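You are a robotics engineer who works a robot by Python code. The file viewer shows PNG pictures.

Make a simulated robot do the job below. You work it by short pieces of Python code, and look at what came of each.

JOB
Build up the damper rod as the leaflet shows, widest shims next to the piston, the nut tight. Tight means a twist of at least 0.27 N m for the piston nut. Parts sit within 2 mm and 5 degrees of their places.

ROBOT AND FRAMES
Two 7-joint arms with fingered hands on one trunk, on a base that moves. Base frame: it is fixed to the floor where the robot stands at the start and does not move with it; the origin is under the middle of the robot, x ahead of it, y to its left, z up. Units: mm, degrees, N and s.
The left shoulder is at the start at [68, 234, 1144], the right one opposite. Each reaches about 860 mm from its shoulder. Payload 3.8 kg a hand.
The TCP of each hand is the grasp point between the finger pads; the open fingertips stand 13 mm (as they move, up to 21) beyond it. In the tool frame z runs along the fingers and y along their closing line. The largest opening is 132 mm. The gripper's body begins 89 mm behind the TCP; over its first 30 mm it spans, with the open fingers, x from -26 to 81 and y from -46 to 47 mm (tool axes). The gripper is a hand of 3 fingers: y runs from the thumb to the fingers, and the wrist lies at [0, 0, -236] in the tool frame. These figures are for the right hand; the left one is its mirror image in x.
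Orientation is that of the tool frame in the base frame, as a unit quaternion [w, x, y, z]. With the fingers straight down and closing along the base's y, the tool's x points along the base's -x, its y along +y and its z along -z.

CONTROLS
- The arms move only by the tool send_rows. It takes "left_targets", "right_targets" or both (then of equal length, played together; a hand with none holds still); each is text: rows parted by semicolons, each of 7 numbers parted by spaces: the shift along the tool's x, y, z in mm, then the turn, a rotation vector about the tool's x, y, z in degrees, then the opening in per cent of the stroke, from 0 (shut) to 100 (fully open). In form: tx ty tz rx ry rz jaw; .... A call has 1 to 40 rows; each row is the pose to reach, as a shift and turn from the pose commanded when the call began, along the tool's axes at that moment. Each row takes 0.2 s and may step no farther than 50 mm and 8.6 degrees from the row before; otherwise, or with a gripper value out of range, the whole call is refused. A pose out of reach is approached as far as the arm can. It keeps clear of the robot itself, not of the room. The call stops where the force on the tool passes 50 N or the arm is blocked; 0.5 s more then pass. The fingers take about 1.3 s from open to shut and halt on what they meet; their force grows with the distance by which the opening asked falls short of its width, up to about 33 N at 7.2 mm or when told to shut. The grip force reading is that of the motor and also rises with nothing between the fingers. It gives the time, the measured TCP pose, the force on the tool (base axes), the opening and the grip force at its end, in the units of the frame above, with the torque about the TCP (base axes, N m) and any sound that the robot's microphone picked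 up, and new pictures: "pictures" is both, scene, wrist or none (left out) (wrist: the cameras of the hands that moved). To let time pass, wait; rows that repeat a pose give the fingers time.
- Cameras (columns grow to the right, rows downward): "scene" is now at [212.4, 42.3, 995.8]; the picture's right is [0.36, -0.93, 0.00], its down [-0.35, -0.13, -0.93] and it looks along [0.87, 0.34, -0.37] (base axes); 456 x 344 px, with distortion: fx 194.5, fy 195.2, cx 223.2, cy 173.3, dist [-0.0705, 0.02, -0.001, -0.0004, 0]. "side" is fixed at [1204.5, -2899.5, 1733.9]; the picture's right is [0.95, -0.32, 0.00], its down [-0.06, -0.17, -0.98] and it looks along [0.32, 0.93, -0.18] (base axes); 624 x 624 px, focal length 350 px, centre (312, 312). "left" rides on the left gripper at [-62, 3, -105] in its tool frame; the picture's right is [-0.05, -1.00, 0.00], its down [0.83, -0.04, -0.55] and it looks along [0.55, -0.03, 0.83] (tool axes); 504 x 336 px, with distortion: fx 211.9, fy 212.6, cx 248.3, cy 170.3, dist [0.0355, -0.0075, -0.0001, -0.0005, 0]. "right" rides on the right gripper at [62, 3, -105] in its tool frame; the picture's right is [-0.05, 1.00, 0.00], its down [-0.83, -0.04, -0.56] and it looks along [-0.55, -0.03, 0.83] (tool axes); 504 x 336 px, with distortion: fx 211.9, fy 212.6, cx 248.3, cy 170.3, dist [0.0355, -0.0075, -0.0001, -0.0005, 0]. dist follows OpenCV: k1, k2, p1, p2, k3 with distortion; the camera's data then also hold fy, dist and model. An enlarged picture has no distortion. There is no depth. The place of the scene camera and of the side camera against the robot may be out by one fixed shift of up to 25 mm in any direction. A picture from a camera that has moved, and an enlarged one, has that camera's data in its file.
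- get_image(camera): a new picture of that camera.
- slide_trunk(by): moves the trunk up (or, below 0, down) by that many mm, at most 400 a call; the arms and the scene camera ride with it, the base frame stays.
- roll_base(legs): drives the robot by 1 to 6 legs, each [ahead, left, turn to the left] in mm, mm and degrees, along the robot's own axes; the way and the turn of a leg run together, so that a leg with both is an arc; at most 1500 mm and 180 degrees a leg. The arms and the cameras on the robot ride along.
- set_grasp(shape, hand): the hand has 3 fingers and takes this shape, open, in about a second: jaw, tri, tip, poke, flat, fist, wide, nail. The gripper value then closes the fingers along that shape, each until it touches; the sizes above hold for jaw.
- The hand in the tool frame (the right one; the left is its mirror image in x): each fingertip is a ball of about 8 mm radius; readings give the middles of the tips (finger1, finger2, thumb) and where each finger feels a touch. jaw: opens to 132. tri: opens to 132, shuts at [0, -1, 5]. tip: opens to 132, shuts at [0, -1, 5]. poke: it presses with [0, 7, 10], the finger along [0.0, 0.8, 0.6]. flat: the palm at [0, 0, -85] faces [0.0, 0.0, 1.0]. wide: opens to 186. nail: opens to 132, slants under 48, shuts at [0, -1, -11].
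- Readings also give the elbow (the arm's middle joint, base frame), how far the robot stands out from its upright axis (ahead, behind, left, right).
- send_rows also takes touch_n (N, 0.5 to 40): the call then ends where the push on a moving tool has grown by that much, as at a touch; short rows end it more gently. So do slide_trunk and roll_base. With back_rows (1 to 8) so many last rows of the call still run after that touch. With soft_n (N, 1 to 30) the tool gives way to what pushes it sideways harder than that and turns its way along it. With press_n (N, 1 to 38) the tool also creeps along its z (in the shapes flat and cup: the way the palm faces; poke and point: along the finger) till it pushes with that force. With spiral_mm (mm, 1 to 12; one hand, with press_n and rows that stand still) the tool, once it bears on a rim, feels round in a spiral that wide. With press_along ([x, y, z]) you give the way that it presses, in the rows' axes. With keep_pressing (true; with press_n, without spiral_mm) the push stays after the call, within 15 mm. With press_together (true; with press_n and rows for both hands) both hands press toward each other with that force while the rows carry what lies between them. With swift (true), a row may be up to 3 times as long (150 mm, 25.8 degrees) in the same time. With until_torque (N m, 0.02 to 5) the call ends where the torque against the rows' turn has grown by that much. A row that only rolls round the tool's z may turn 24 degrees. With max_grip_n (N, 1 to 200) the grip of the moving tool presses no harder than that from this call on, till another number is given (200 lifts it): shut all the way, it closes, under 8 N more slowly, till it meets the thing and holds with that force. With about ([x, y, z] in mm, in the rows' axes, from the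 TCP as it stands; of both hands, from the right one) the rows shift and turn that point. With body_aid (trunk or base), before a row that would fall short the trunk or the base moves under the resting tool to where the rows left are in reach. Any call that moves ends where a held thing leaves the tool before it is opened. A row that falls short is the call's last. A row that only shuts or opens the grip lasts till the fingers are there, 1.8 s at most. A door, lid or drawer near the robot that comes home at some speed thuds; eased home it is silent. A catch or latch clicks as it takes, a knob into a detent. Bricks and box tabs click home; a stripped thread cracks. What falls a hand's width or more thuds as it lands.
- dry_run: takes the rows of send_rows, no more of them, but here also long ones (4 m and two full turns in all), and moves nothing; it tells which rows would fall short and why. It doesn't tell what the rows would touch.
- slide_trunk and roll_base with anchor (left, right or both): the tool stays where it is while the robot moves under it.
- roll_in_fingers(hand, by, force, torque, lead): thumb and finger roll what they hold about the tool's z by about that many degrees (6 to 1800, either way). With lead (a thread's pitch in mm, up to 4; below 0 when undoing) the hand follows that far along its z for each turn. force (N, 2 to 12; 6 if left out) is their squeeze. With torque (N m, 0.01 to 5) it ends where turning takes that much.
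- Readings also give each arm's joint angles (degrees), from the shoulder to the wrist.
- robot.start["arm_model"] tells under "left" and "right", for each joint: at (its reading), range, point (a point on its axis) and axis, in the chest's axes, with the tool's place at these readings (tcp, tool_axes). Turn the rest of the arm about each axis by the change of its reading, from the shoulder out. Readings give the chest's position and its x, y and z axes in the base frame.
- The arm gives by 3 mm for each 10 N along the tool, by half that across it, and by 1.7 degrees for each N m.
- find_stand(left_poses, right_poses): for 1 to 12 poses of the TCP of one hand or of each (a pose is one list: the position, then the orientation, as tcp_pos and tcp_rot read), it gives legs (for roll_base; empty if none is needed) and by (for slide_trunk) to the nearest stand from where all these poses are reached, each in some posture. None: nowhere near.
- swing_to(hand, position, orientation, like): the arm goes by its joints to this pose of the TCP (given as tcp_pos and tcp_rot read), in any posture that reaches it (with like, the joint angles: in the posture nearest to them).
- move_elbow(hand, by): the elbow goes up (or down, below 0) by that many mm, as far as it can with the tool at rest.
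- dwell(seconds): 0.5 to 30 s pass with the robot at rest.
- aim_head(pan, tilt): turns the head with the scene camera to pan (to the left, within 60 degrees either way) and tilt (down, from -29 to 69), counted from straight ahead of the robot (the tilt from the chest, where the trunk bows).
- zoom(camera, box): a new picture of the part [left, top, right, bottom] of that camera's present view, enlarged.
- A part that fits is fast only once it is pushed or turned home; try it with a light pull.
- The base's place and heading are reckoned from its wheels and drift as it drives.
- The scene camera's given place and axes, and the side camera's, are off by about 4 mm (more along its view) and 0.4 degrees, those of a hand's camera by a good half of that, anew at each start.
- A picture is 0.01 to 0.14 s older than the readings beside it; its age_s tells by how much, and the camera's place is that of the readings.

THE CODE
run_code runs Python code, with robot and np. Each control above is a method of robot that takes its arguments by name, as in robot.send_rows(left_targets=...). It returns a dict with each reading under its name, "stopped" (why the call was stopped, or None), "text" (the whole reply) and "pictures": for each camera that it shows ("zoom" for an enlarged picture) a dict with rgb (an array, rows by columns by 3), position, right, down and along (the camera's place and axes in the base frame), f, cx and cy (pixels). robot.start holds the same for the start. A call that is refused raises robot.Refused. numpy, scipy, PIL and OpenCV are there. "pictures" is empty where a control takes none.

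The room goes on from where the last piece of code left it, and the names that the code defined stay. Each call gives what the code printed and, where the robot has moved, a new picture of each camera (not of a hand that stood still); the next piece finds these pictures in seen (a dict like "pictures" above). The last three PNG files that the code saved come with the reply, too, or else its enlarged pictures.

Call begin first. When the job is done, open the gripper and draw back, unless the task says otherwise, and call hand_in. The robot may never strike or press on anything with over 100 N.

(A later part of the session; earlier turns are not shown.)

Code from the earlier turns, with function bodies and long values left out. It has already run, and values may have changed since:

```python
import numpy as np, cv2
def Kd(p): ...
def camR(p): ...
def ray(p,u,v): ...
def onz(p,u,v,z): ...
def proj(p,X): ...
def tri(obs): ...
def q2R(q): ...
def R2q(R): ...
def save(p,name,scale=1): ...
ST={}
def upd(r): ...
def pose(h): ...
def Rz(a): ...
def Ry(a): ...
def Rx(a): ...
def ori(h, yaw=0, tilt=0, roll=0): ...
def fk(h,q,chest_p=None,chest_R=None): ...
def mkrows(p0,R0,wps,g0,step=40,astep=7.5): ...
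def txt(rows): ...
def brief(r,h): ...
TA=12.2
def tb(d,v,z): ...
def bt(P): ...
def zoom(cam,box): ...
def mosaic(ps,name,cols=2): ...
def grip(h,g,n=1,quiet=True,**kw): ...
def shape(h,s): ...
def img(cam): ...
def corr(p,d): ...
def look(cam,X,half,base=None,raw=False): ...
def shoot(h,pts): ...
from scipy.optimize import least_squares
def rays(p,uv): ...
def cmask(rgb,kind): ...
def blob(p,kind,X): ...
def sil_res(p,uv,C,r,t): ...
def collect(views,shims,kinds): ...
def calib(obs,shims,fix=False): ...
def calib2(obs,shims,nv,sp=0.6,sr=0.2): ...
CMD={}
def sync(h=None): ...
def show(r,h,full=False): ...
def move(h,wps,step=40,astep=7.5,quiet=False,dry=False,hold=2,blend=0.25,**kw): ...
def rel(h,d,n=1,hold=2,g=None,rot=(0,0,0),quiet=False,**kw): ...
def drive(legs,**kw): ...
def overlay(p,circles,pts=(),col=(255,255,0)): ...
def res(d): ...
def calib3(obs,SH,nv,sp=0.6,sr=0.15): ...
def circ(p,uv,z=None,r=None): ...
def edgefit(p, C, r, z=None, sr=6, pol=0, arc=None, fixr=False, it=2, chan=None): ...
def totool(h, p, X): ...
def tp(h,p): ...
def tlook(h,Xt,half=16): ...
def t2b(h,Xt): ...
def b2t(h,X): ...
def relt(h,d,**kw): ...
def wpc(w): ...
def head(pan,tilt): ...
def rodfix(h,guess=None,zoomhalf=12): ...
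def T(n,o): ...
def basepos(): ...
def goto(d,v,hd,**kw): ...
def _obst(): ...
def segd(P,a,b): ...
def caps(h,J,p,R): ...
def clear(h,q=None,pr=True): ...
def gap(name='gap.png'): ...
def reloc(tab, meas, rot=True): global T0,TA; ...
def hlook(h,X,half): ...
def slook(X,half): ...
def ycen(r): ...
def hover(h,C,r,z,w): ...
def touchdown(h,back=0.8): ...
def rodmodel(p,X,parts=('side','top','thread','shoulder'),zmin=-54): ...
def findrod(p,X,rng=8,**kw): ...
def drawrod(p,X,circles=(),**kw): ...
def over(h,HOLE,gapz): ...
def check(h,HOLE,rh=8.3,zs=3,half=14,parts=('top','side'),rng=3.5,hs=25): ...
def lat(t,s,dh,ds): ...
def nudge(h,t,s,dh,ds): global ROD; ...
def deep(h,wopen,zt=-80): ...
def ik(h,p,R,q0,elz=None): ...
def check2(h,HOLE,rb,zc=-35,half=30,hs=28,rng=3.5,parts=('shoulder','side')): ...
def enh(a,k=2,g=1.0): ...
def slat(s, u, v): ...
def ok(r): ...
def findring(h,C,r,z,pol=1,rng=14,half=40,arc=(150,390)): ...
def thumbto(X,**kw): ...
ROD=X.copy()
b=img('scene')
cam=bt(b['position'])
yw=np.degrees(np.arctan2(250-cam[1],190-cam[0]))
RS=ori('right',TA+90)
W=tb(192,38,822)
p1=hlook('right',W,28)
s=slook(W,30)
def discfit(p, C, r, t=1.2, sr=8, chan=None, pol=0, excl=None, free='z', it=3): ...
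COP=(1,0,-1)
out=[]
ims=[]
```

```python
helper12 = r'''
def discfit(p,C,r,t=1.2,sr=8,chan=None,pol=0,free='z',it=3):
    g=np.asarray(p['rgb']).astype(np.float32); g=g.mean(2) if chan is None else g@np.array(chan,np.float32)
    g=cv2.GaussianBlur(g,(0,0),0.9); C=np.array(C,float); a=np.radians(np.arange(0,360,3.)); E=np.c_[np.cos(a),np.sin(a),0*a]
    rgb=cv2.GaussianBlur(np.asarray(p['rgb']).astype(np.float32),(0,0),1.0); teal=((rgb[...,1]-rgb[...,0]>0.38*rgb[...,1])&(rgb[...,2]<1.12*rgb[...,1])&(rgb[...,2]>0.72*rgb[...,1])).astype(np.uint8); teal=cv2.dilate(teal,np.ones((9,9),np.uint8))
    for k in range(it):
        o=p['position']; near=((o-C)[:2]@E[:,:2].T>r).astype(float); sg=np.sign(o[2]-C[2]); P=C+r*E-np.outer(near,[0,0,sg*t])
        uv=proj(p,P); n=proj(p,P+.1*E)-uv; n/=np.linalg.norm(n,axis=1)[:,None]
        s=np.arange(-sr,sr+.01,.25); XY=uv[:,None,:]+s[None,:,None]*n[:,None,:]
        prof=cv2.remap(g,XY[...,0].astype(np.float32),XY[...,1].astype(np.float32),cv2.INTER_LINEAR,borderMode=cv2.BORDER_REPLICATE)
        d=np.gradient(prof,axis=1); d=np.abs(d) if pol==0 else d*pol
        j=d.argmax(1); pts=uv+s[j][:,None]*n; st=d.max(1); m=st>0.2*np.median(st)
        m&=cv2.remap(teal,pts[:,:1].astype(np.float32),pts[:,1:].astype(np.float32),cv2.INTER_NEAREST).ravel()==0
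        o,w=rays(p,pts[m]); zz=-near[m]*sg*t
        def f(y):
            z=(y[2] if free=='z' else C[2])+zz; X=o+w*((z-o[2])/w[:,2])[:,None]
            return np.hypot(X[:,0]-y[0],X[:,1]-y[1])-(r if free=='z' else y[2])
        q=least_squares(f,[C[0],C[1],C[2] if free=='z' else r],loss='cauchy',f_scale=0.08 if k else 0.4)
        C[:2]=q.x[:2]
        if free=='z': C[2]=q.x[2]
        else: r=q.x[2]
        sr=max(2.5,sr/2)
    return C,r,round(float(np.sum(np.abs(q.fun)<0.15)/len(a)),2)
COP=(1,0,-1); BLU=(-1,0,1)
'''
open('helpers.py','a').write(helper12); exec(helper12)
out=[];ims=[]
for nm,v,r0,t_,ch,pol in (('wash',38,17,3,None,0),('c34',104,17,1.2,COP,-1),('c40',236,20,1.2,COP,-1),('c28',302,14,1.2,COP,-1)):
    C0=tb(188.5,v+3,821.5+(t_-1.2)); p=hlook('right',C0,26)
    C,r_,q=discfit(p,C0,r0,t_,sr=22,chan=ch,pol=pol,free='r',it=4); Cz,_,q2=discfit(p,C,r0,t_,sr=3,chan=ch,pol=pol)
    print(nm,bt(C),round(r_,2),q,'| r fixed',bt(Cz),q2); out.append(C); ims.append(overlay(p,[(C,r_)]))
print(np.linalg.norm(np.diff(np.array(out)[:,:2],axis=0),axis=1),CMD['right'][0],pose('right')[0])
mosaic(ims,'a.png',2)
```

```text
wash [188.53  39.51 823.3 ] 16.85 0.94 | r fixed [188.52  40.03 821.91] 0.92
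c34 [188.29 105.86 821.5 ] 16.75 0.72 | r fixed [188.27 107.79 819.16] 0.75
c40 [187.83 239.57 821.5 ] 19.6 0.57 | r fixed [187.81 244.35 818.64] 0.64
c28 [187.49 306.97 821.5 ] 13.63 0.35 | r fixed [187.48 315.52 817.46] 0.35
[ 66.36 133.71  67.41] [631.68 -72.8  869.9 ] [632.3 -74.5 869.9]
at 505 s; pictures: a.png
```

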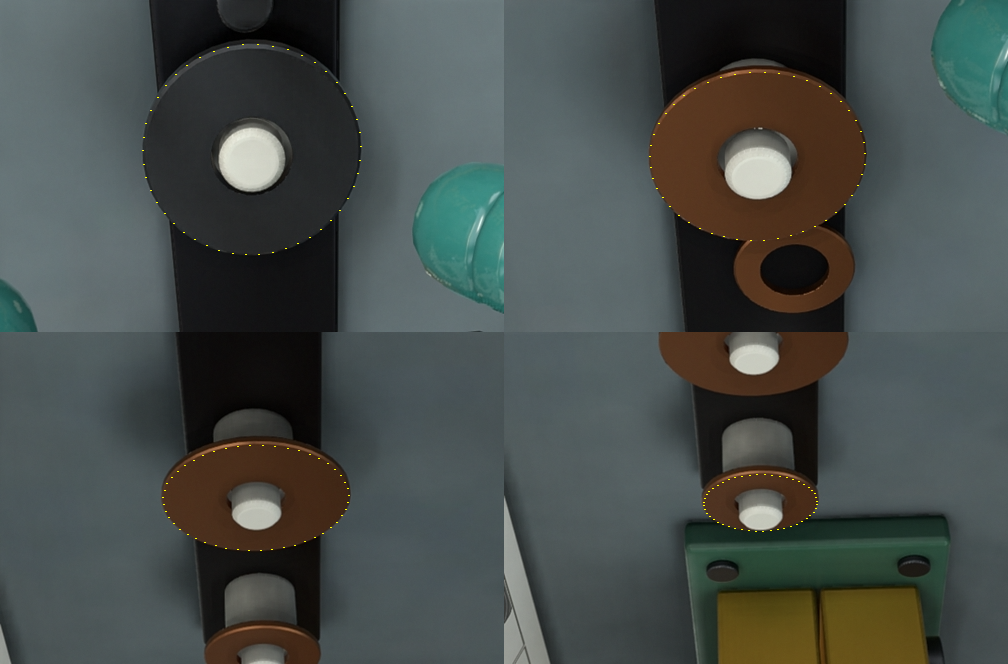

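```python
import re
def touches(h,n=6):
    out=[]
    for i in range(n):
        r=upd(robot.dwell(seconds=0.5))
        l=[x for x in r['text'].split('\n') if x.startswith(h+'_touch')]
        if l:
            v=eval(l[0].split(':',1)[1].replace(' -,',' None,').replace('[-,','[None,').replace(' -]',' None]'))
            out.append([x if x else [np.nan]*3 for x in v])
    return np.nanmean(np.array(out,float),0) if out else None
W=out[0].copy()
RS=ori('right',TA+90)
hover('right',W,17,838,44)
p=hlook('right',W,26); C,r_,q=discfit(p,W,16.85,3,sr=14,free='r',it=4); print(bt(C),r_,q,b2t('right',C))
assert q>0.5
hover('right',C,17,832,44); ok(rel('right',[0,0,826-CMD['right'][0][2]],n=3,touch_n=2.5))
p0=tlook('right',[0,1,4],24); C0,r0,q=discfit(p0,[0,1,826-823.3],16.85,3,sr=12,free='r',it=4); print('before',C0,r0,q)
r=grip('right',wpc(15),n=3,max_grip_n=6); show(r,'right'); print(ST['right_fingertips']); print(touches('right'))
p1=tlook('right',[0,1,4],24); C1,r1,q=discfit(p1,C0,r0,3,sr=12,free='r',it=4); print('closed',C1,r1,q)
ok(rel('right',[0,0,2],n=1)); print(touches('right',8))
p2=tlook('right',[0,1,4],24); C2,r2,q=discfit(p2,C1,r1,3,sr=8,free='r',it=4); print('lifted',C2,r2,q)
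mosaic([overlay(p0,[(C0,r0)]),overlay(p1,[(C1,r1)]),overlay(p2,[(C2,r2)])],'a.png',3)
```

```text
[189.78  39.1  823.3 ] 16.76258164794689 0.91 [ 0.39 -0.22 14.7 ]
stop=None p=[631.1 -80.1 825.5] F=[-0.04, 0.09, 0.11] T=[0.0, -0.02, -0.03] w=43.9 gf=0.1
before [-0.75  0.85  2.7 ] 16.826452846719857 0.9
stop=None p=[631.  -80.2 825.5] F=[0.02, 0.17, 0.01] T=[-0.01, 0.02, 0.0] w=28.4 gf=6.1
   | right_touch: [[8.0, 16.0, 4.9], [-7.9, 17.1, 4.6], [-1.5, -15.3, 4.1]]
[[12.4, 20.9, 4.6], [-11.5, 22.4, 5.6], [0.0, -22.6, 4.5]]
[[  7.82  15.92   4.92]
 [ -7.93  16.97   4.98]
 [ -0.93 -15.08   3.77]]
closed [-1.73  0.97  2.7 ] 16.17594996680317 0.44
stop=None p=[631.7 -80.3 829.8] F=[-0.05, 0.16, -0.48] T=[-0.02, -0.02, 0.03] w=26.6 gf=6.3
   | right_touch: [[8.4, 15.8, 5.7], [-7.6, 16.2, 5.5], [-1.4, -16.2, 4.4]]
[[  8.2   16.21   5.69]
 [ -7.89  15.96   5.  ]
 [ -0.84 -15.53   3.99]]
lifted [-1.48  0.7   2.7 ] 16.60151581250931 0.55
at 518 s; pictures: scene, right, side, a.png
```

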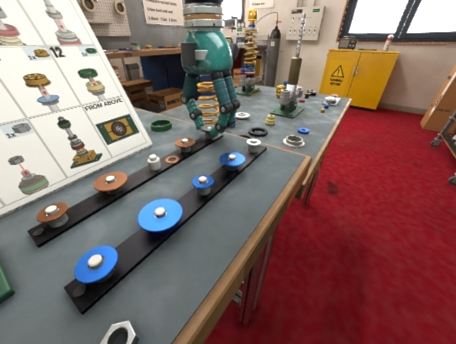

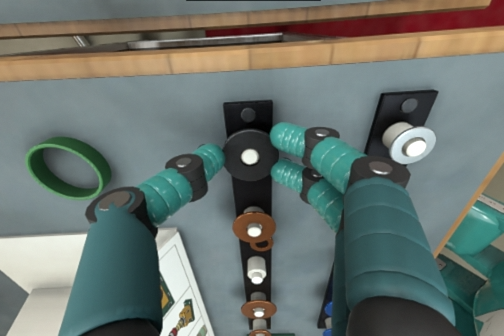

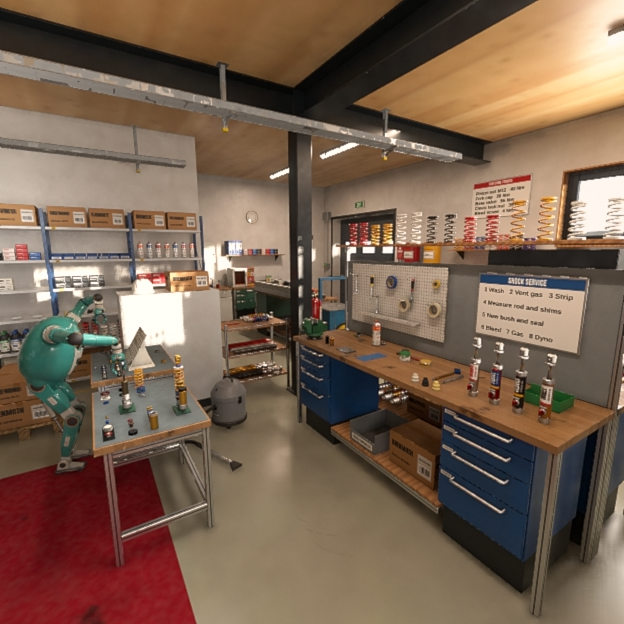

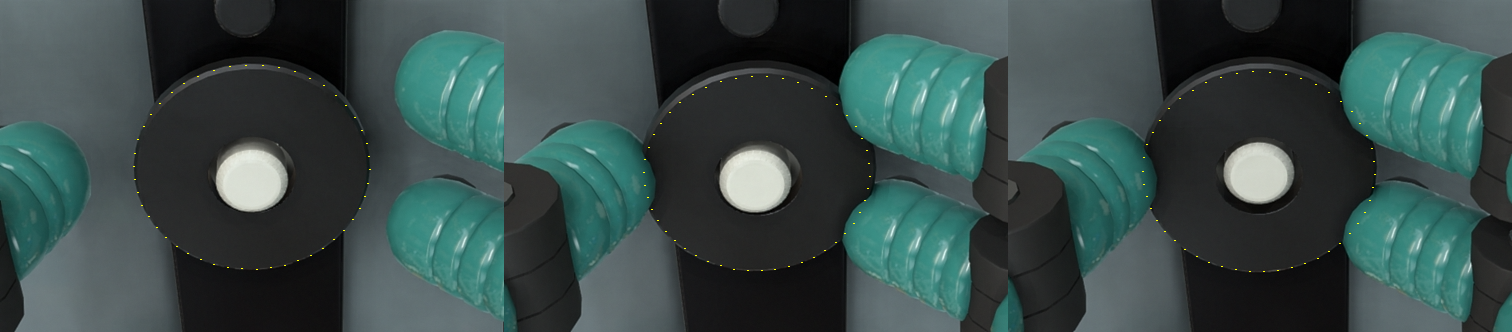

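```python
ok(rel('right',[0,0,20],n=5,quiet=True))
head(8,8)
Rg=ori('right',TA+100)
ok(move('right',[(tb(180,120,930),None,None),(tb(171,330,1060),Rg,None),(ROD-Rg@np.array([30,1,24.]),None,None)],step=20))
t1=hlook('right',ROD-[0,0,15],18); X,sc=findrod(t1,ROD,rng=8); print(bt(X),sc); ROD=X.copy()
t0=tlook('right',[0,1,4],22); Co,ro,q=discfit(t0,[-1,0.7,3.2],16.8,3,sr=8,free='z',it=4); print(Co,ro,q)
H,hr,q=edgefit(t0,Co,6.4,sr=8,pol=0,arc=[(10,170)],it=3); print(H,hr,q)
s=slook(t2b('right',[0,0,4]),24)
mosaic([drawrod(t1,X),overlay(t0,[(Co,ro),(H,hr)])],'a.png'); save(enh(s['rgb'],3),'b.png')
```

```text
stop=None p=[ 518.1  310.7 1053.2] F=[-0.11, 0.57, -0.5] T=[0.01, 0.0, 0.0] w=26.3 gf=5.7 q=[124.7, 28.3, -68.6, 97.8, 108.5, -94.7, -101.2] el=[ 135.19  150.27 1256.  ]
   | right_touch: [[7.8, 15.7, 5.2], [-7.5, 16.7, 4.5], [-0.9, -15.1, 4.5]]
[ 172.79  416.74 1028.  ] 0.85
[-1.73  0.89  3.98] 16.8 0.6
[-2.12  0.83  3.98] 6.382587196630839 0.82
at 526 s; pictures: scene, right, side, a.png, b.png
```

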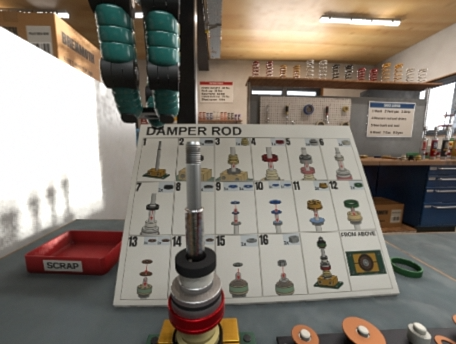

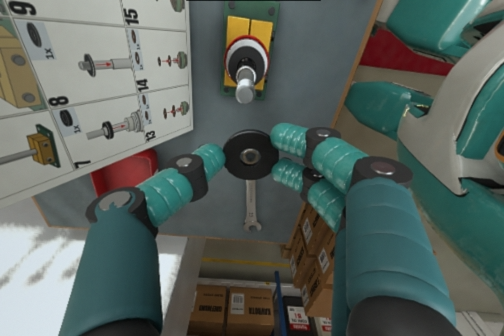

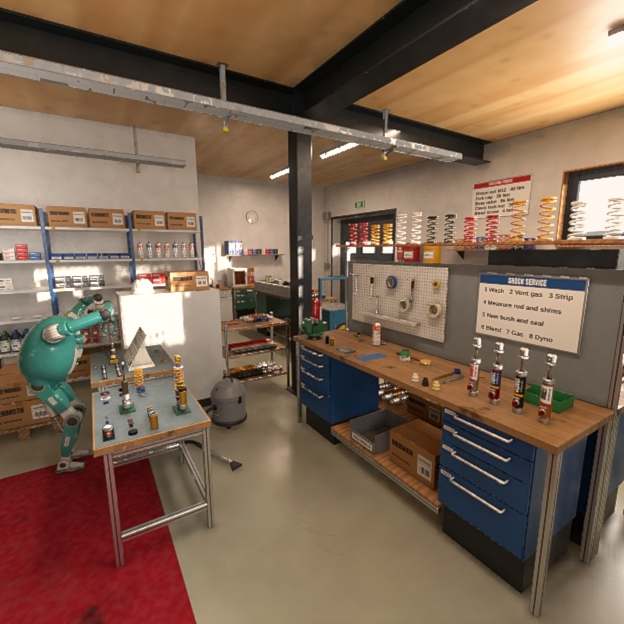

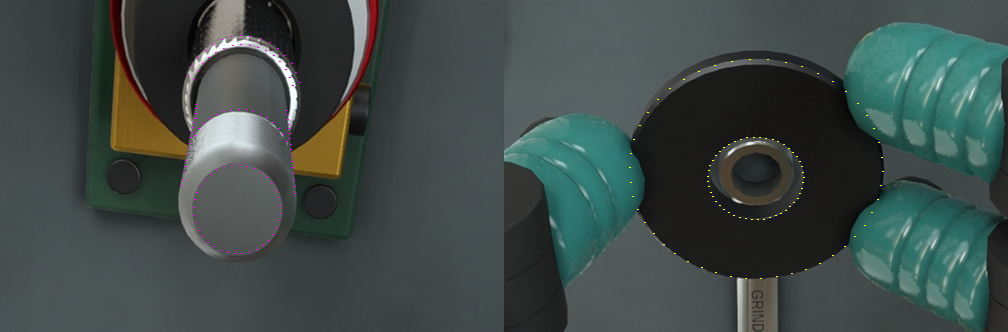

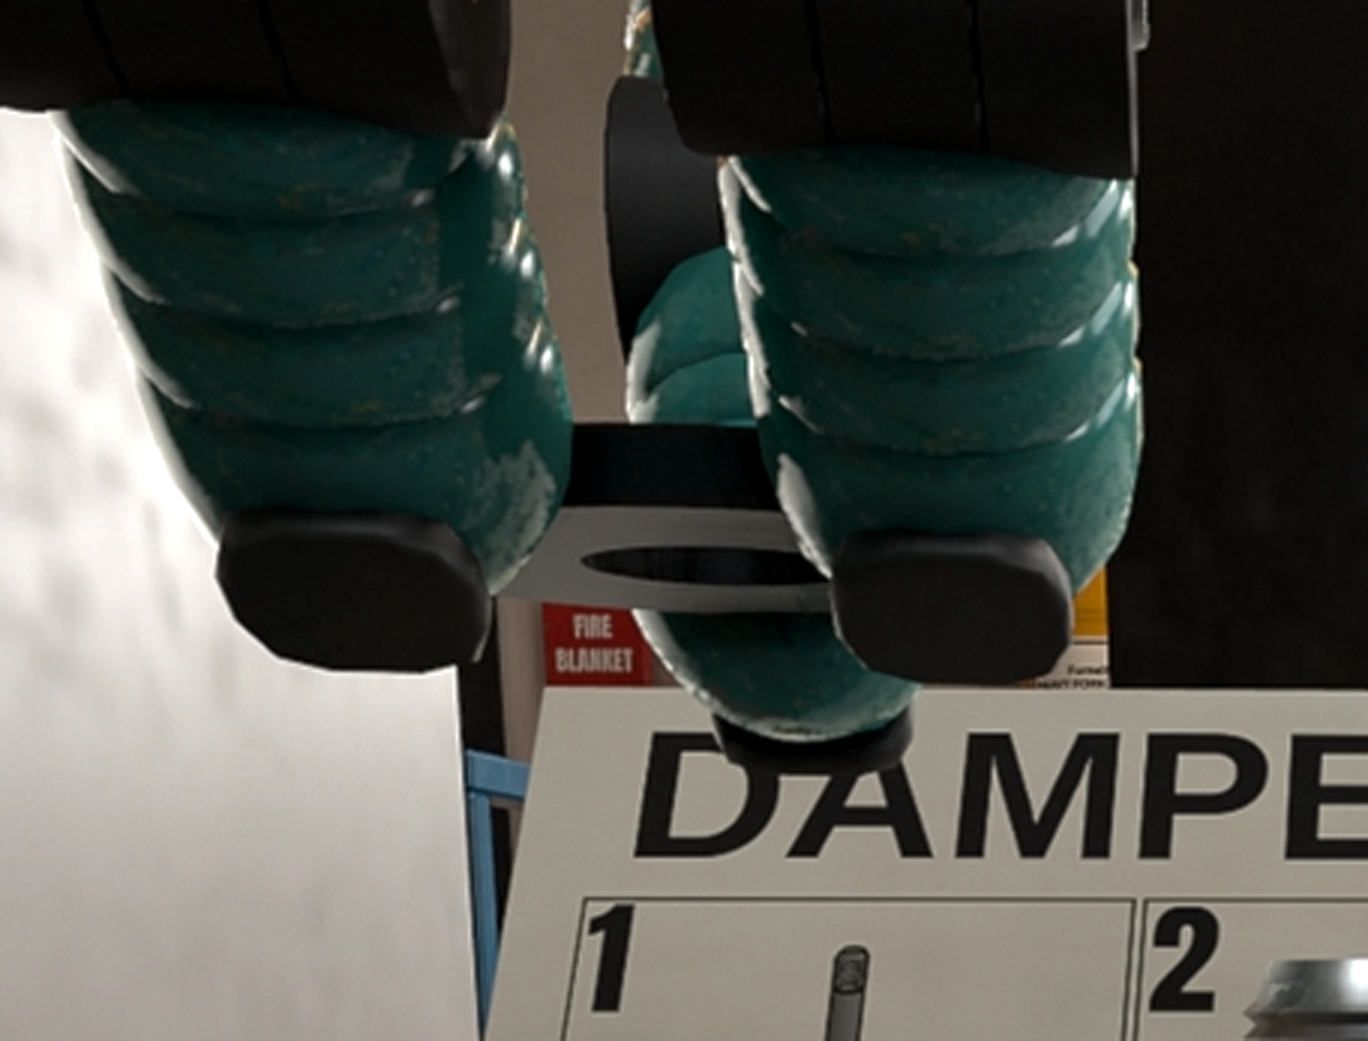

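```python
H,hr,q=edgefit(t0,[-1.5,0.8,3.1],6.4,sr=8,pol=0,arc=[(10,170)],it=3); print(H,hr,q)
HOLE=np.array([H[0]+0.2,H[1],6.2])
ok(over('right',HOLE,3))
t,s,X=check('right',HOLE,rh=6.35,parts=('top',),hs=22)
```

```text
[-1.61  0.84  3.1 ] 6.351061184144021 0.82
rod-hole (tool) [-0.01 -0.82  3.  ] 0.63
at 528 s; pictures: scene, right, side, a.png
```

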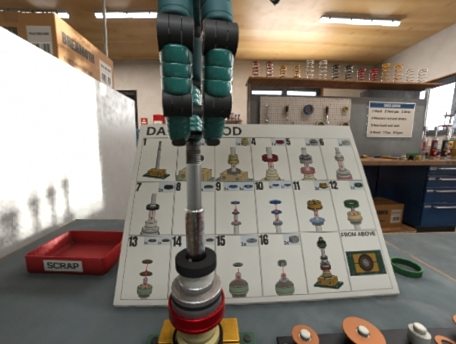

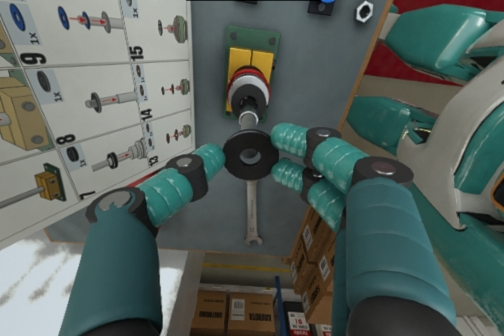

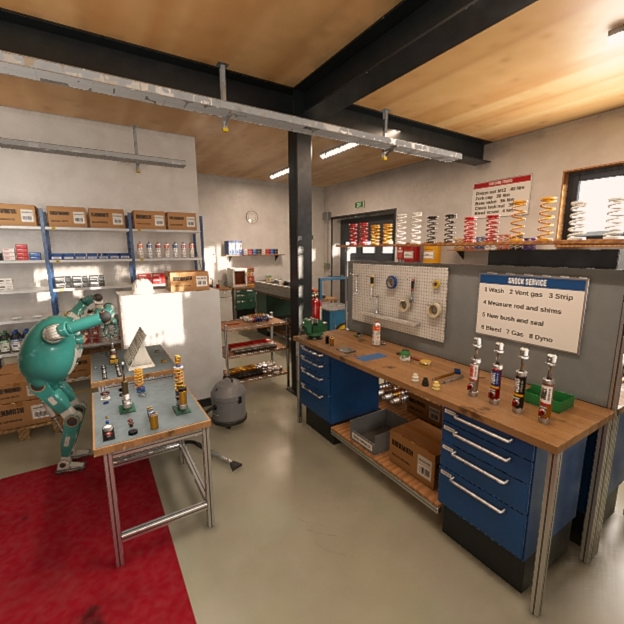

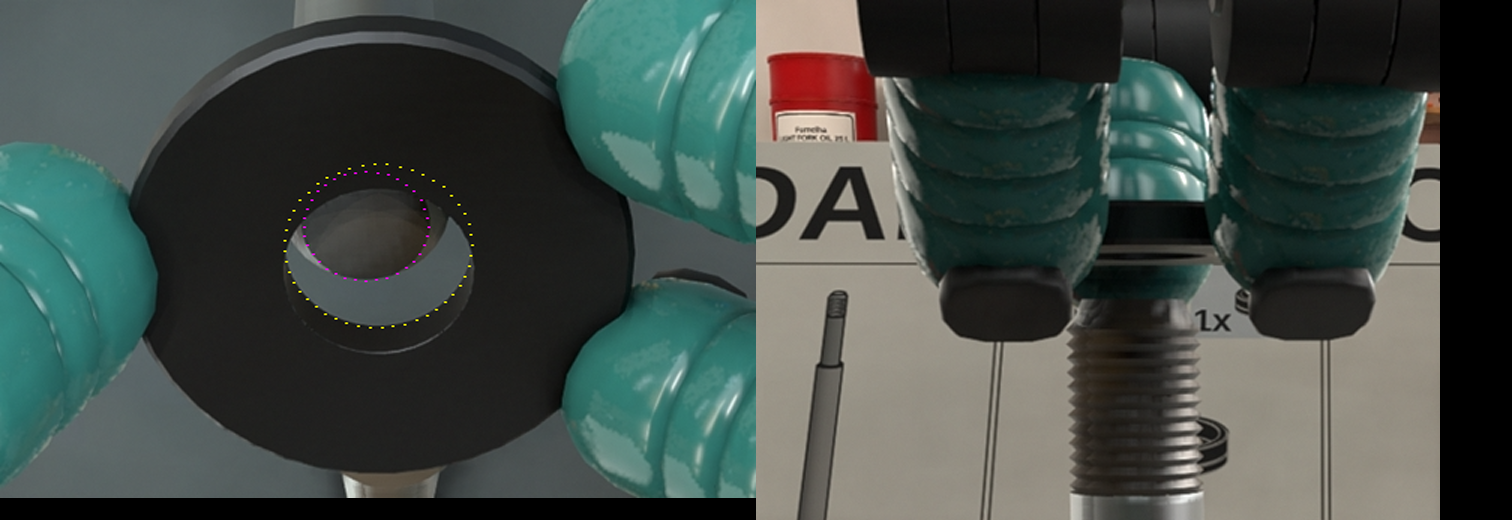

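```python
nudge('right',t,s,-0.8,0.0)
r=rel('right',[0,0,-10],n=10,touch_n=2.5,hold=2)
t,s,X=check('right',HOLE,rh=6.35,parts=('top',),hs=22)
```

```text
stop=None p=[ 531.4  283.4 1026.2] F=[0.27, 0.65, 0.18] T=[0.02, 0.0, -0.01] w=27.3 gf=6.0
   | right_touch: [[8.3, 17.2, 5.2], [-7.5, 17.4, 4.7], [-0.8, -14.3, 4.3]]
rod-hole (tool) [ 0.62  0.45 -7.  ] 0.8
at 531 s; pictures: scene, right, side, a.png
```

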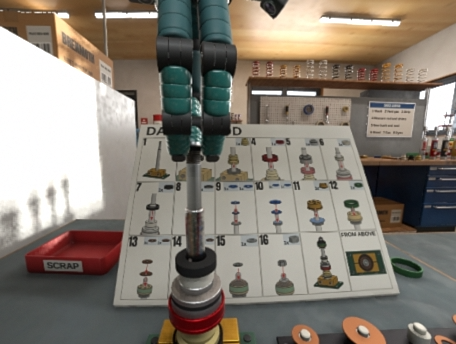

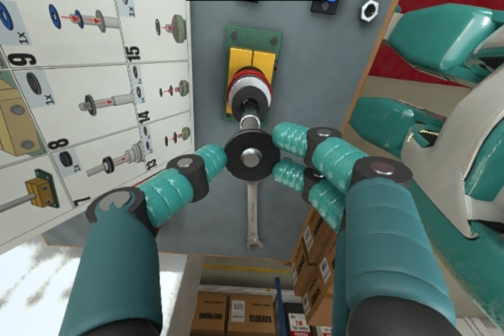

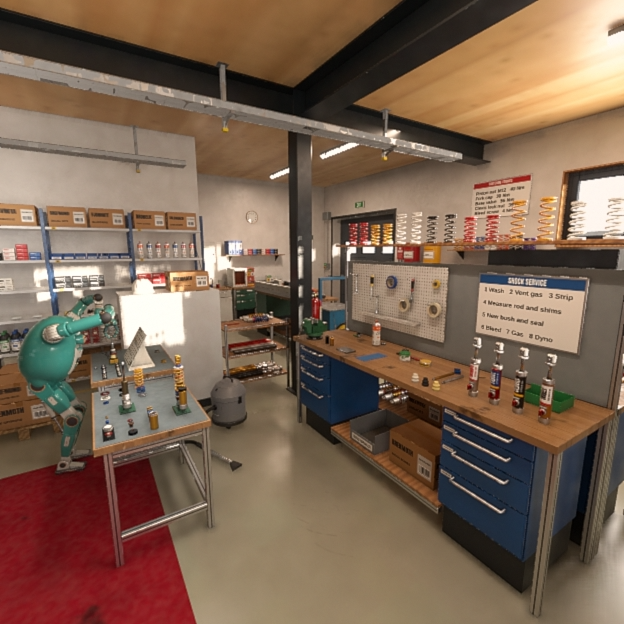

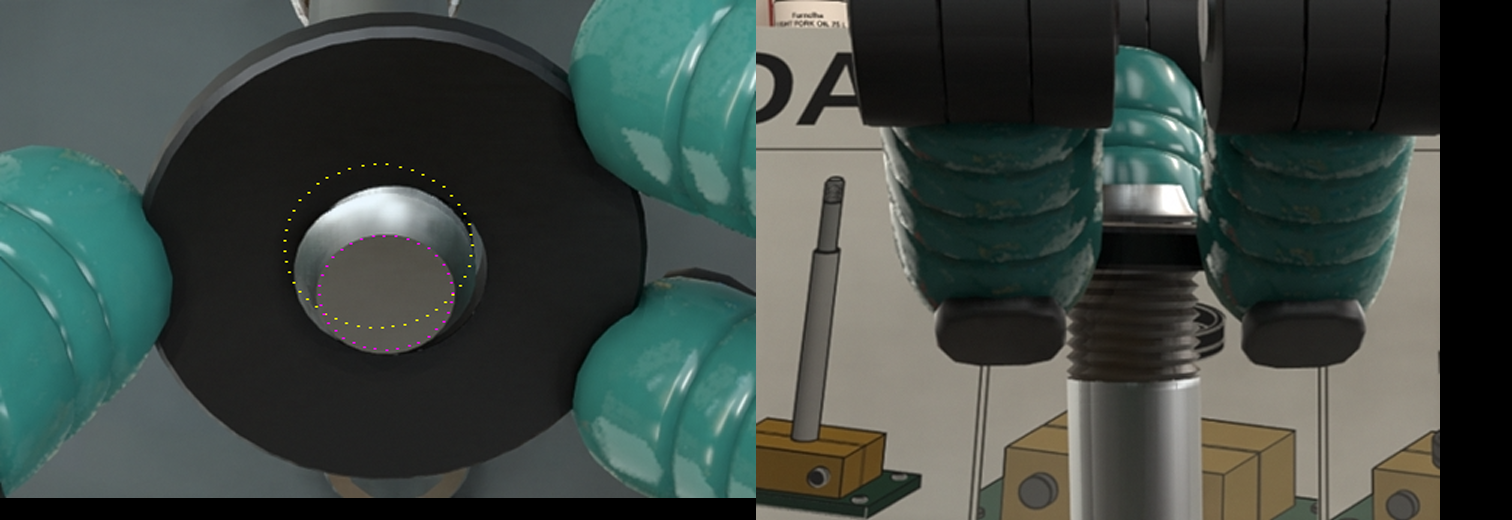

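```python
def seat(h,HOLE,zseat,wopen,fast=2.5,tn=2.0,extra=2.5,up=True):
    dz=t2b(h,HOLE)[2]-zseat
    if dz>5:
        r=rel(h,[0,0,-(dz-4)],n=int((dz-4)/fast)+1,touch_n=3,hold=0,quiet=True)
        if r['stopped']: show(r,h); print('early stop, bottom at',t2b(h,HOLE)[2]); return False
    dz=t2b(h,HOLE)[2]-zseat+extra
    r=rel(h,[0,0,-dz],n=int(dz/0.7)+1,touch_n=tn,hold=0); print('bottom at',t2b(h,HOLE)[2])
    s=slook([ROD[0],ROD[1],zseat+3],26)
    r=grip(h,wpc(wopen),n=3); show(r,h)
    ok(rel(h,[0,0,1062-CMD[h][0][2]],n=8,touch_n=4,quiet=True))
    s2=slook([ROD[0],ROD[1],zseat+3],26); t2=hlook(h,[ROD[0],ROD[1],zseat+3],30)
    mosaic([s,s2,t2],'a.png',3); return True
seat('right',HOLE,974,44)
```

```text
stop=None p=[531.8 284.7 979.9] F=[0.6, -0.4, 0.6] T=[0.0, 0.0, -0.03] w=28.3 gf=5.8
   | right_touch: [[7.7, 16.5, 4.8], [-7.6, 16.6, 4.8], [-1.2, -15.2, 4.7]]
bottom at 971.5
stop=None p=[532.5 284.6 977.4] F=[-0.03, -0.3, 0.35] T=[0.0, -0.01, -0.01] w=44.3 gf=0.1
at 543 s; pictures: scene, right, side, a.png
```

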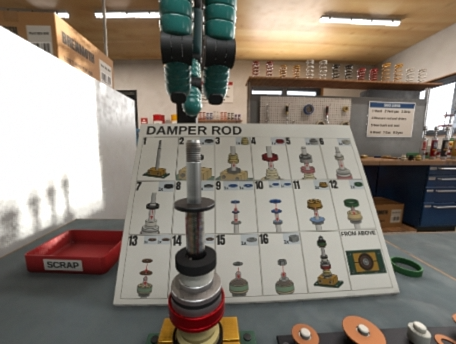

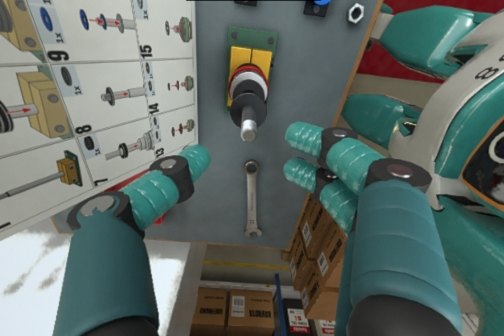

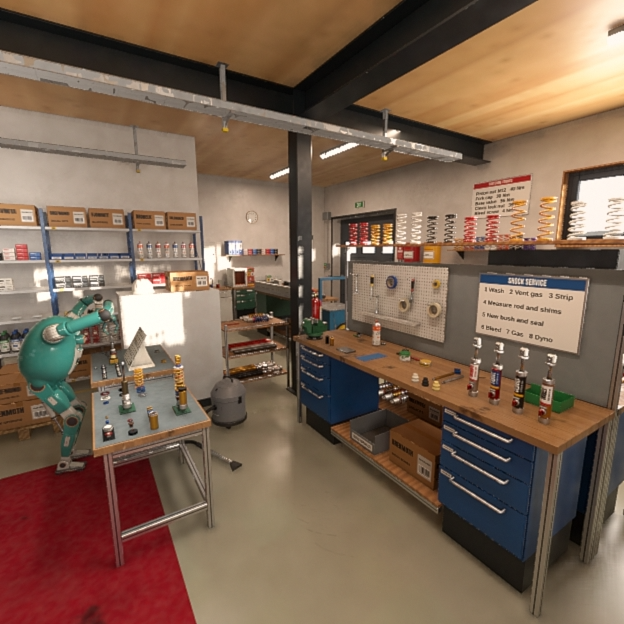

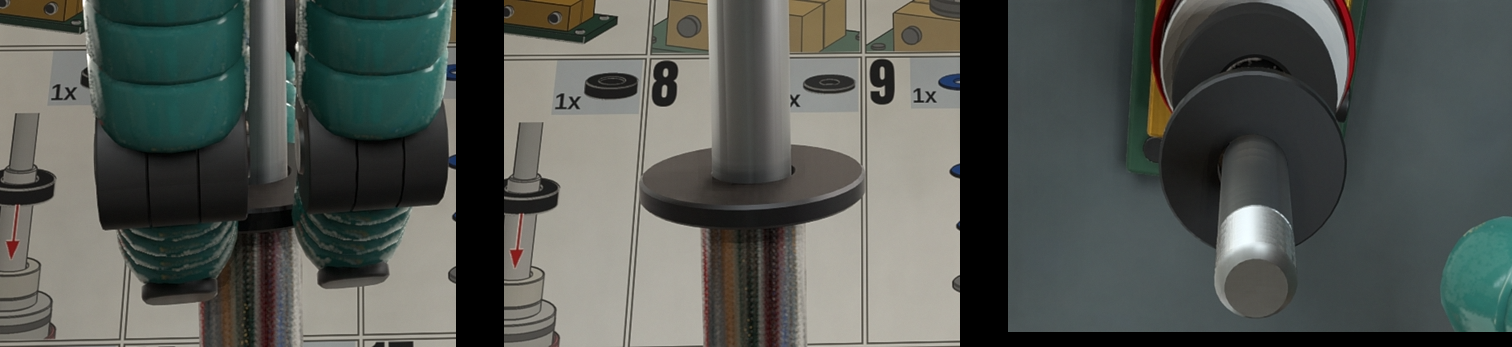

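```python
RS=ori('right',TA+90)
def goshim(dv,r,chan,w=None,t=1.2,ztop=821.1,pol=-1):
    w=w or 2*r+9
    ok(move('right',[(tb(160,370,1065),None,None),(tb(dv[0]+20,min(dv[1],250),960),RS,wpc(w)),(tb(dv[0],dv[1],850),None,None)],step=30,quiet=True))
    C=tb(dv[0],dv[1],ztop); p=hlook('right',C,r+10); C,r1,q=discfit(p,C,r,t,sr=26,chan=chan,pol=pol,free='r',it=5); print('far',bt(C),round(r1,2),q,pose('right')[0][2]-CMD['right'][0][2]); assert q>0.5 and abs(r1-r)<0.8
    hover('right',C,r,836,w)
    p=hlook('right',C,r+8); C,r1,q=discfit(p,C,r,t,sr=16,chan=chan,pol=pol,free='r',it=4); print('mid',bt(C),round(r1,2),q,pose('right')[0][2]-CMD['right'][0][2]); assert q>0.5
    hover('right',C,r,831,w); ok(rel('right',[0,0,ztop-t/2+4.6-CMD['right'][0][2]],n=3,touch_n=2.5,quiet=True))
    p0=tlook('right',[0,1,4],r+8); C0,r0,q=discfit(p0,[0,1,4.6-t/2],r,t,sr=16,chan=chan,pol=pol,free='r',it=4); print('at',C0,round(r0,2),q,'z meas',pose('right')[0][2],'want y',round(ycen(r),1))
    return C0,r0,p0
C0,r0,p0=goshim((93,170),13,BLU)
head(-35,40); s=slook(t2b('right',[0,0,4]),26)
mosaic([overlay(p0,[(C0,r0)]),s],'a.png')
```

```text
far [ 94.71 170.68 821.1 ] 12.84 0.93 0.3000000000000682
mid [ 94.2  171.09 821.1 ] 12.94 0.8 0.0994590436123417
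at [-0.38  1.3   4.  ] 13.06 0.78 z meas 824.1 want y 1.4
at 551 s; pictures: scene, right, side, a.png
```

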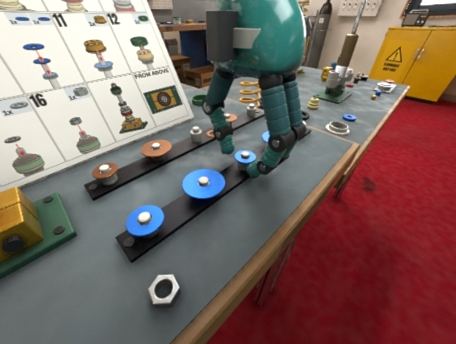

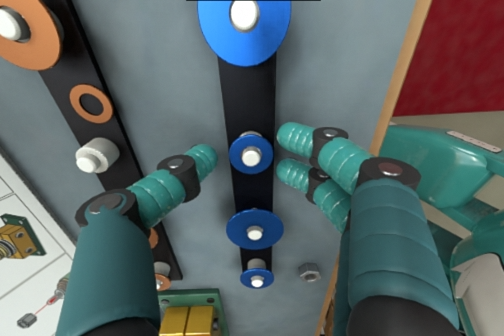

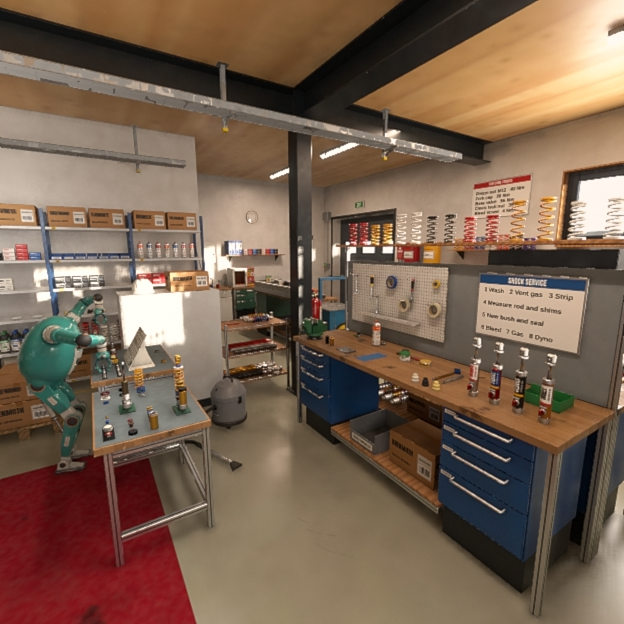

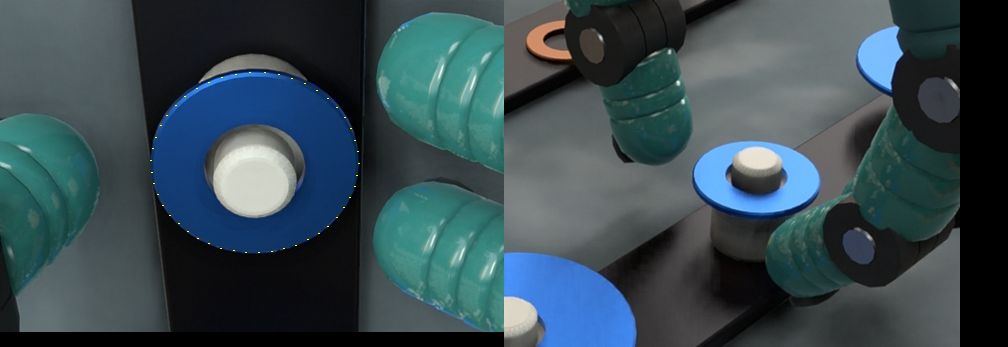

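```python
r=grip('right',wpc(8),n=3,max_grip_n=5); show(r,'right'); print(ST['right_fingertips']); print(touches('right',10))
p1=tlook('right',[0,1,4],21); C1,r1,q=discfit(p1,C0,r0,1.2,sr=12,chan=BLU,pol=-1,free='r',it=4); print('closed',C1,r1,q)
s=slook(t2b('right',[0,0,4]),26)
mosaic([overlay(p1,[(C1,r1)]),s],'a.png')
```

```text
stop=None p=[508.6  28.8 824.2] F=[0.12, -0.05, 0.21] T=[0.03, -0.01, 0.01] w=16.4 gf=5.5
   | right_touch: [[8.6, 11.2, 4.8], [-9.5, 12.1, 5.1], [-0.7, -11.0, 5.1]]
[[11.9, 17.3, 6.6], [-11.5, 18.3, 5.8], [-0.1, -17.2, 5.1]]
[[  8.11  12.07   4.88]
 [ -7.84  11.83   4.9 ]
 [ -0.81 -11.15   5.29]]
closed [-1.98  1.26  4.  ] 12.878999162571178 0.5
at 557 s; pictures: scene, right, side, a.png
```

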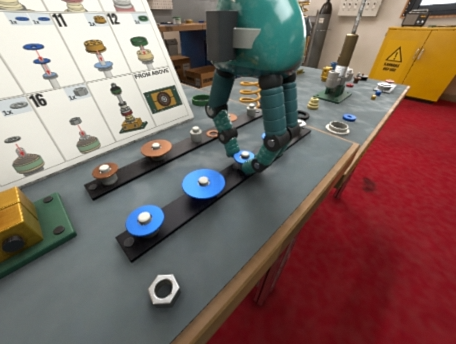

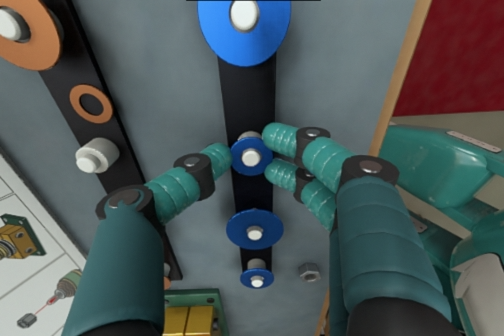

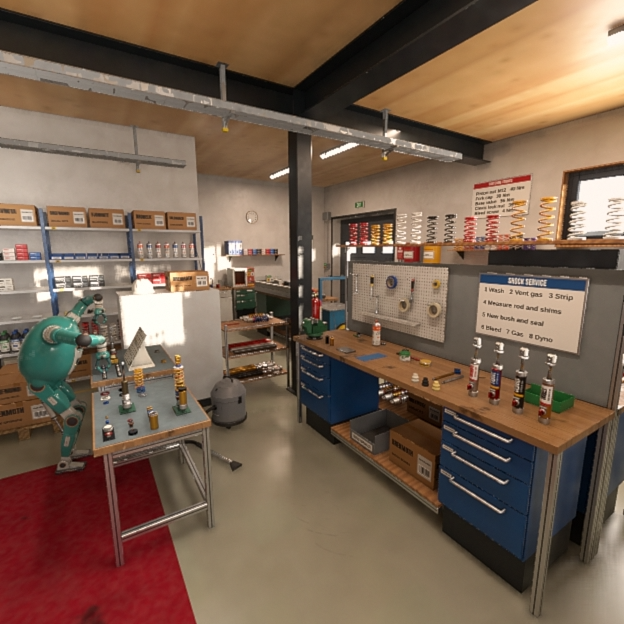

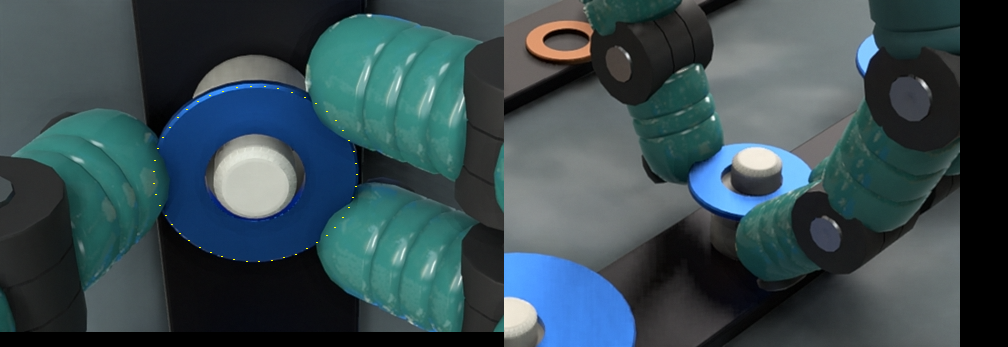

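```python
def liftoff(C1,r1,chan,t=1.2,pol=-1):
    ok(rel('right',[0,0,1.5],n=1,quiet=True)); a=touches('right',5)
    robot.dwell(seconds=2); b=touches('right',5); print('contact z',a[:,2],b[:,2],'w',ST['right_grip_width'])
    assert np.all(np.abs(b[:,2]-5)<1.6), 'contact off'
    ok(rel('right',[0,0,16],n=6,quiet=True))
    p2=tlook('right',[0,1,4],r1+8); C2,r2,q=discfit(p2,C1,r1,t,sr=10,chan=chan,pol=pol,free='r',it=4); print('lifted',C2,round(r2,2),q)
    return C2,r2,p2
C2,r2,p2=liftoff(C1,r1,BLU)
def torod(C2,t=1.2,chan=BLU,pol=1,gapz=3):
    global ROD
    head(8,8); Rg=ori('right',TA+100); p=bt(CMD['right'][0])
    ok(move('right',[(tb(p[0],min(p[1],290),900),None,None),(tb(160,320,1055),Rg,None),(ROD-Rg@np.array([30,1,24.]),None,None)],step=20,quiet=True))
    t1=hlook('right',ROD-[0,0,15],18); X,sc=findrod(t1,ROD,rng=8); print('rod',bt(X),sc); assert sc>0.55; ROD=X.copy()
    t0=tlook('right',[0,1,4],16); H,hr,q=edgefit(t0,C2,6.35,sr=12,pol=pol,chan=chan,arc=[(10,170)],it=3); print('hole',H,round(hr,2),q); assert q>0.6 and abs(hr-6.35)<0.5
    HOLE=np.array([H[0],H[1],H[2]+t]); ok(over('right',HOLE,gapz))
    t_,s,X=check('right',HOLE,rh=6.35,parts=('top',),hs=22); return HOLE,t_,s,X
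HOLE,t,s,X=torod(C2)
```

```text
contact z [6.32 5.34 5.12] [6.12 4.66 4.94] w 16.5
lifted [-2.04  1.21  4.  ] 12.81 0.47
rod [ 171.77  415.64 1028.  ] 0.66
hole [-1.93  1.43  4.  ] 6.32 1.0
rod-hole (tool) [ 0.5  -0.96  3.  ] 0.51
at 575 s; pictures: scene, right, side, a.png
```

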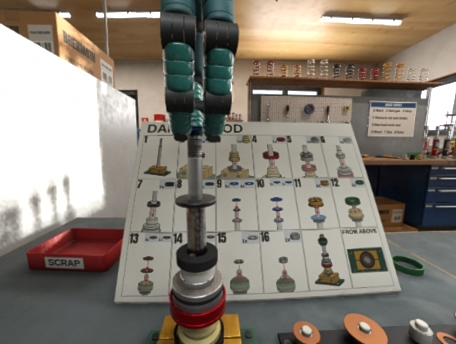

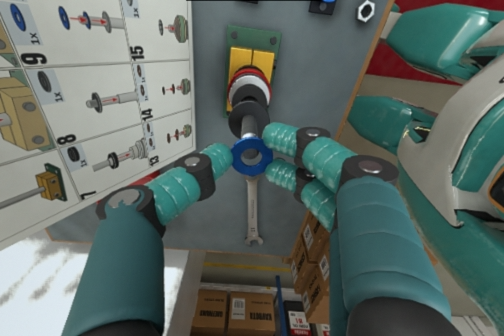

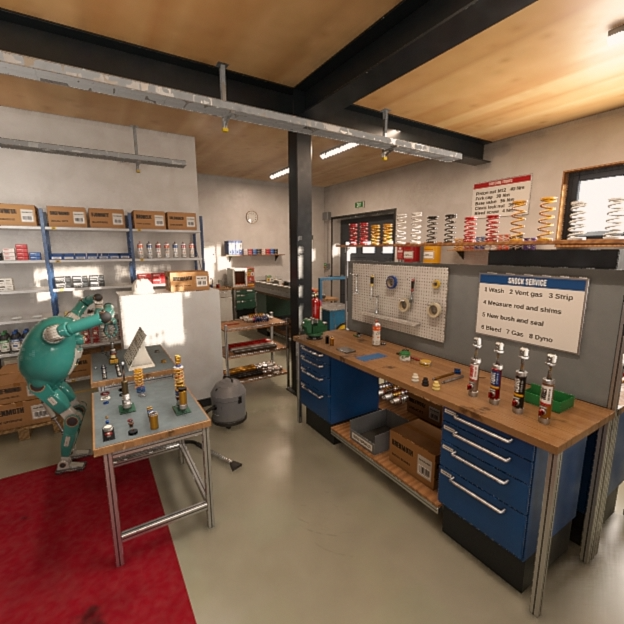

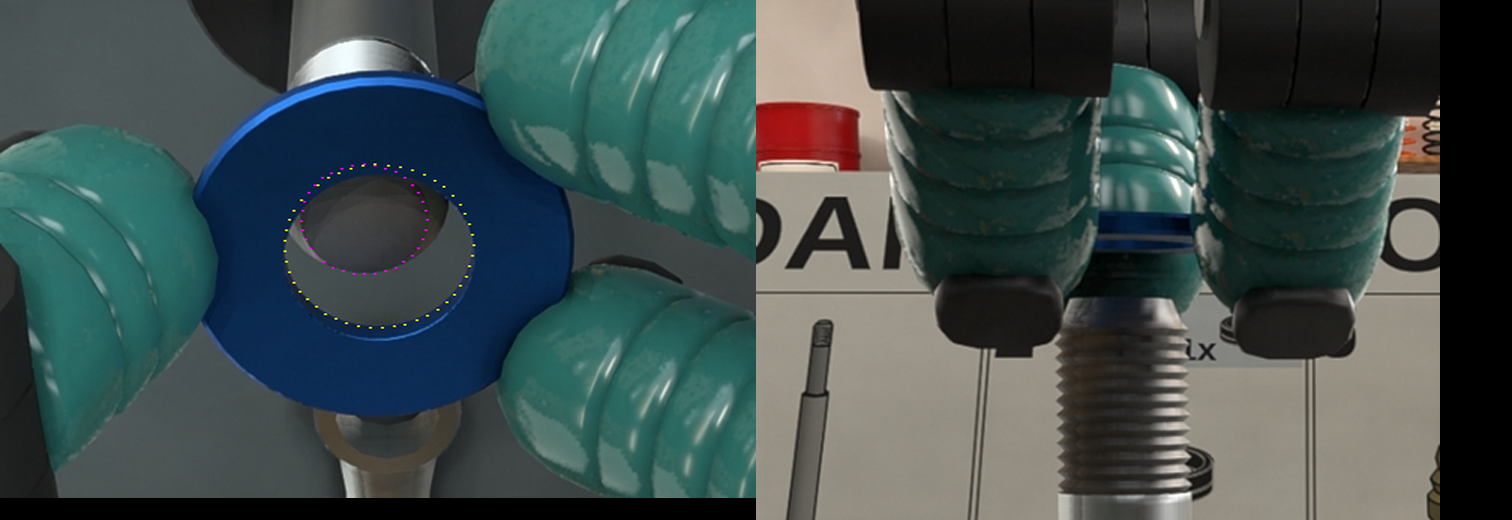

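```python
nudge('right',t,s,-0.8,0.0)
ok(rel('right',[0,0,-11],n=11,touch_n=2.5,hold=0))
seat('right',HOLE,976+6.5,42,extra=0)
```

```text
stop=None p=[ 531.3  284.7 1024.3] F=[-0.4, 0.0, 0.8] T=[-0.01, 0.02, -0.02] w=10.9 gf=2.6
   | right_touch: [-, -, [0.0, -4.5, 2.9]]
stop=Y:stopped in row 7 (right hand): the held thing left the tool; the commanded pose is now the measured one p=[ 531.8  282.8 1012.9] F=[0.2, -0.1, -0.1] T=[-0.02, 0.01, 0.0] w=7.1 gf=0.1
early stop, bottom at 1007.6999999999999
at 580 s; pictures: scene, right, side
```

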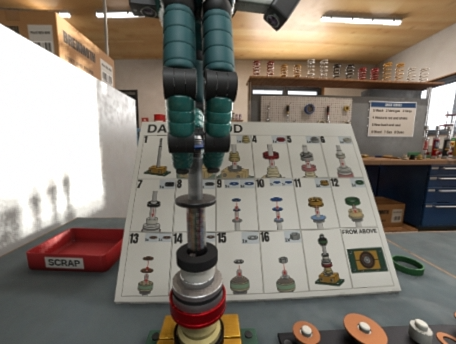

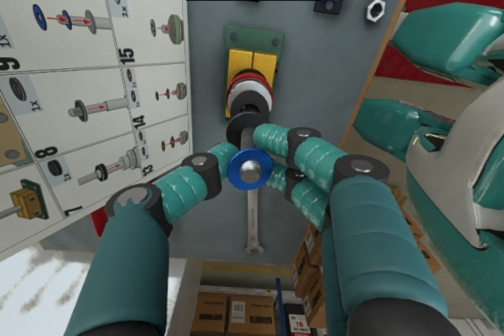

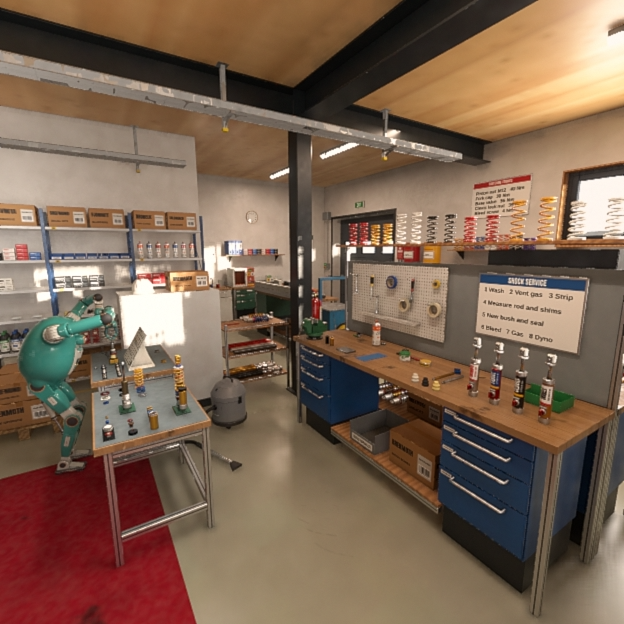

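```python
s=slook(ROD-[0,0,8],22); t=hlook('right',ROD-[0,0,5],22)
print(ST['right_fingertips'])
save(enh(s['rgb'],2.5),'a.png'); save(enh(t['rgb'],2),'b.png')
```

```text
[[12.3, 11.7, 4.6], [-11.9, 11.4, 5.1], [0.0, -13.2, 6.0]]
at 580 s; pictures: a.png, b.png
```

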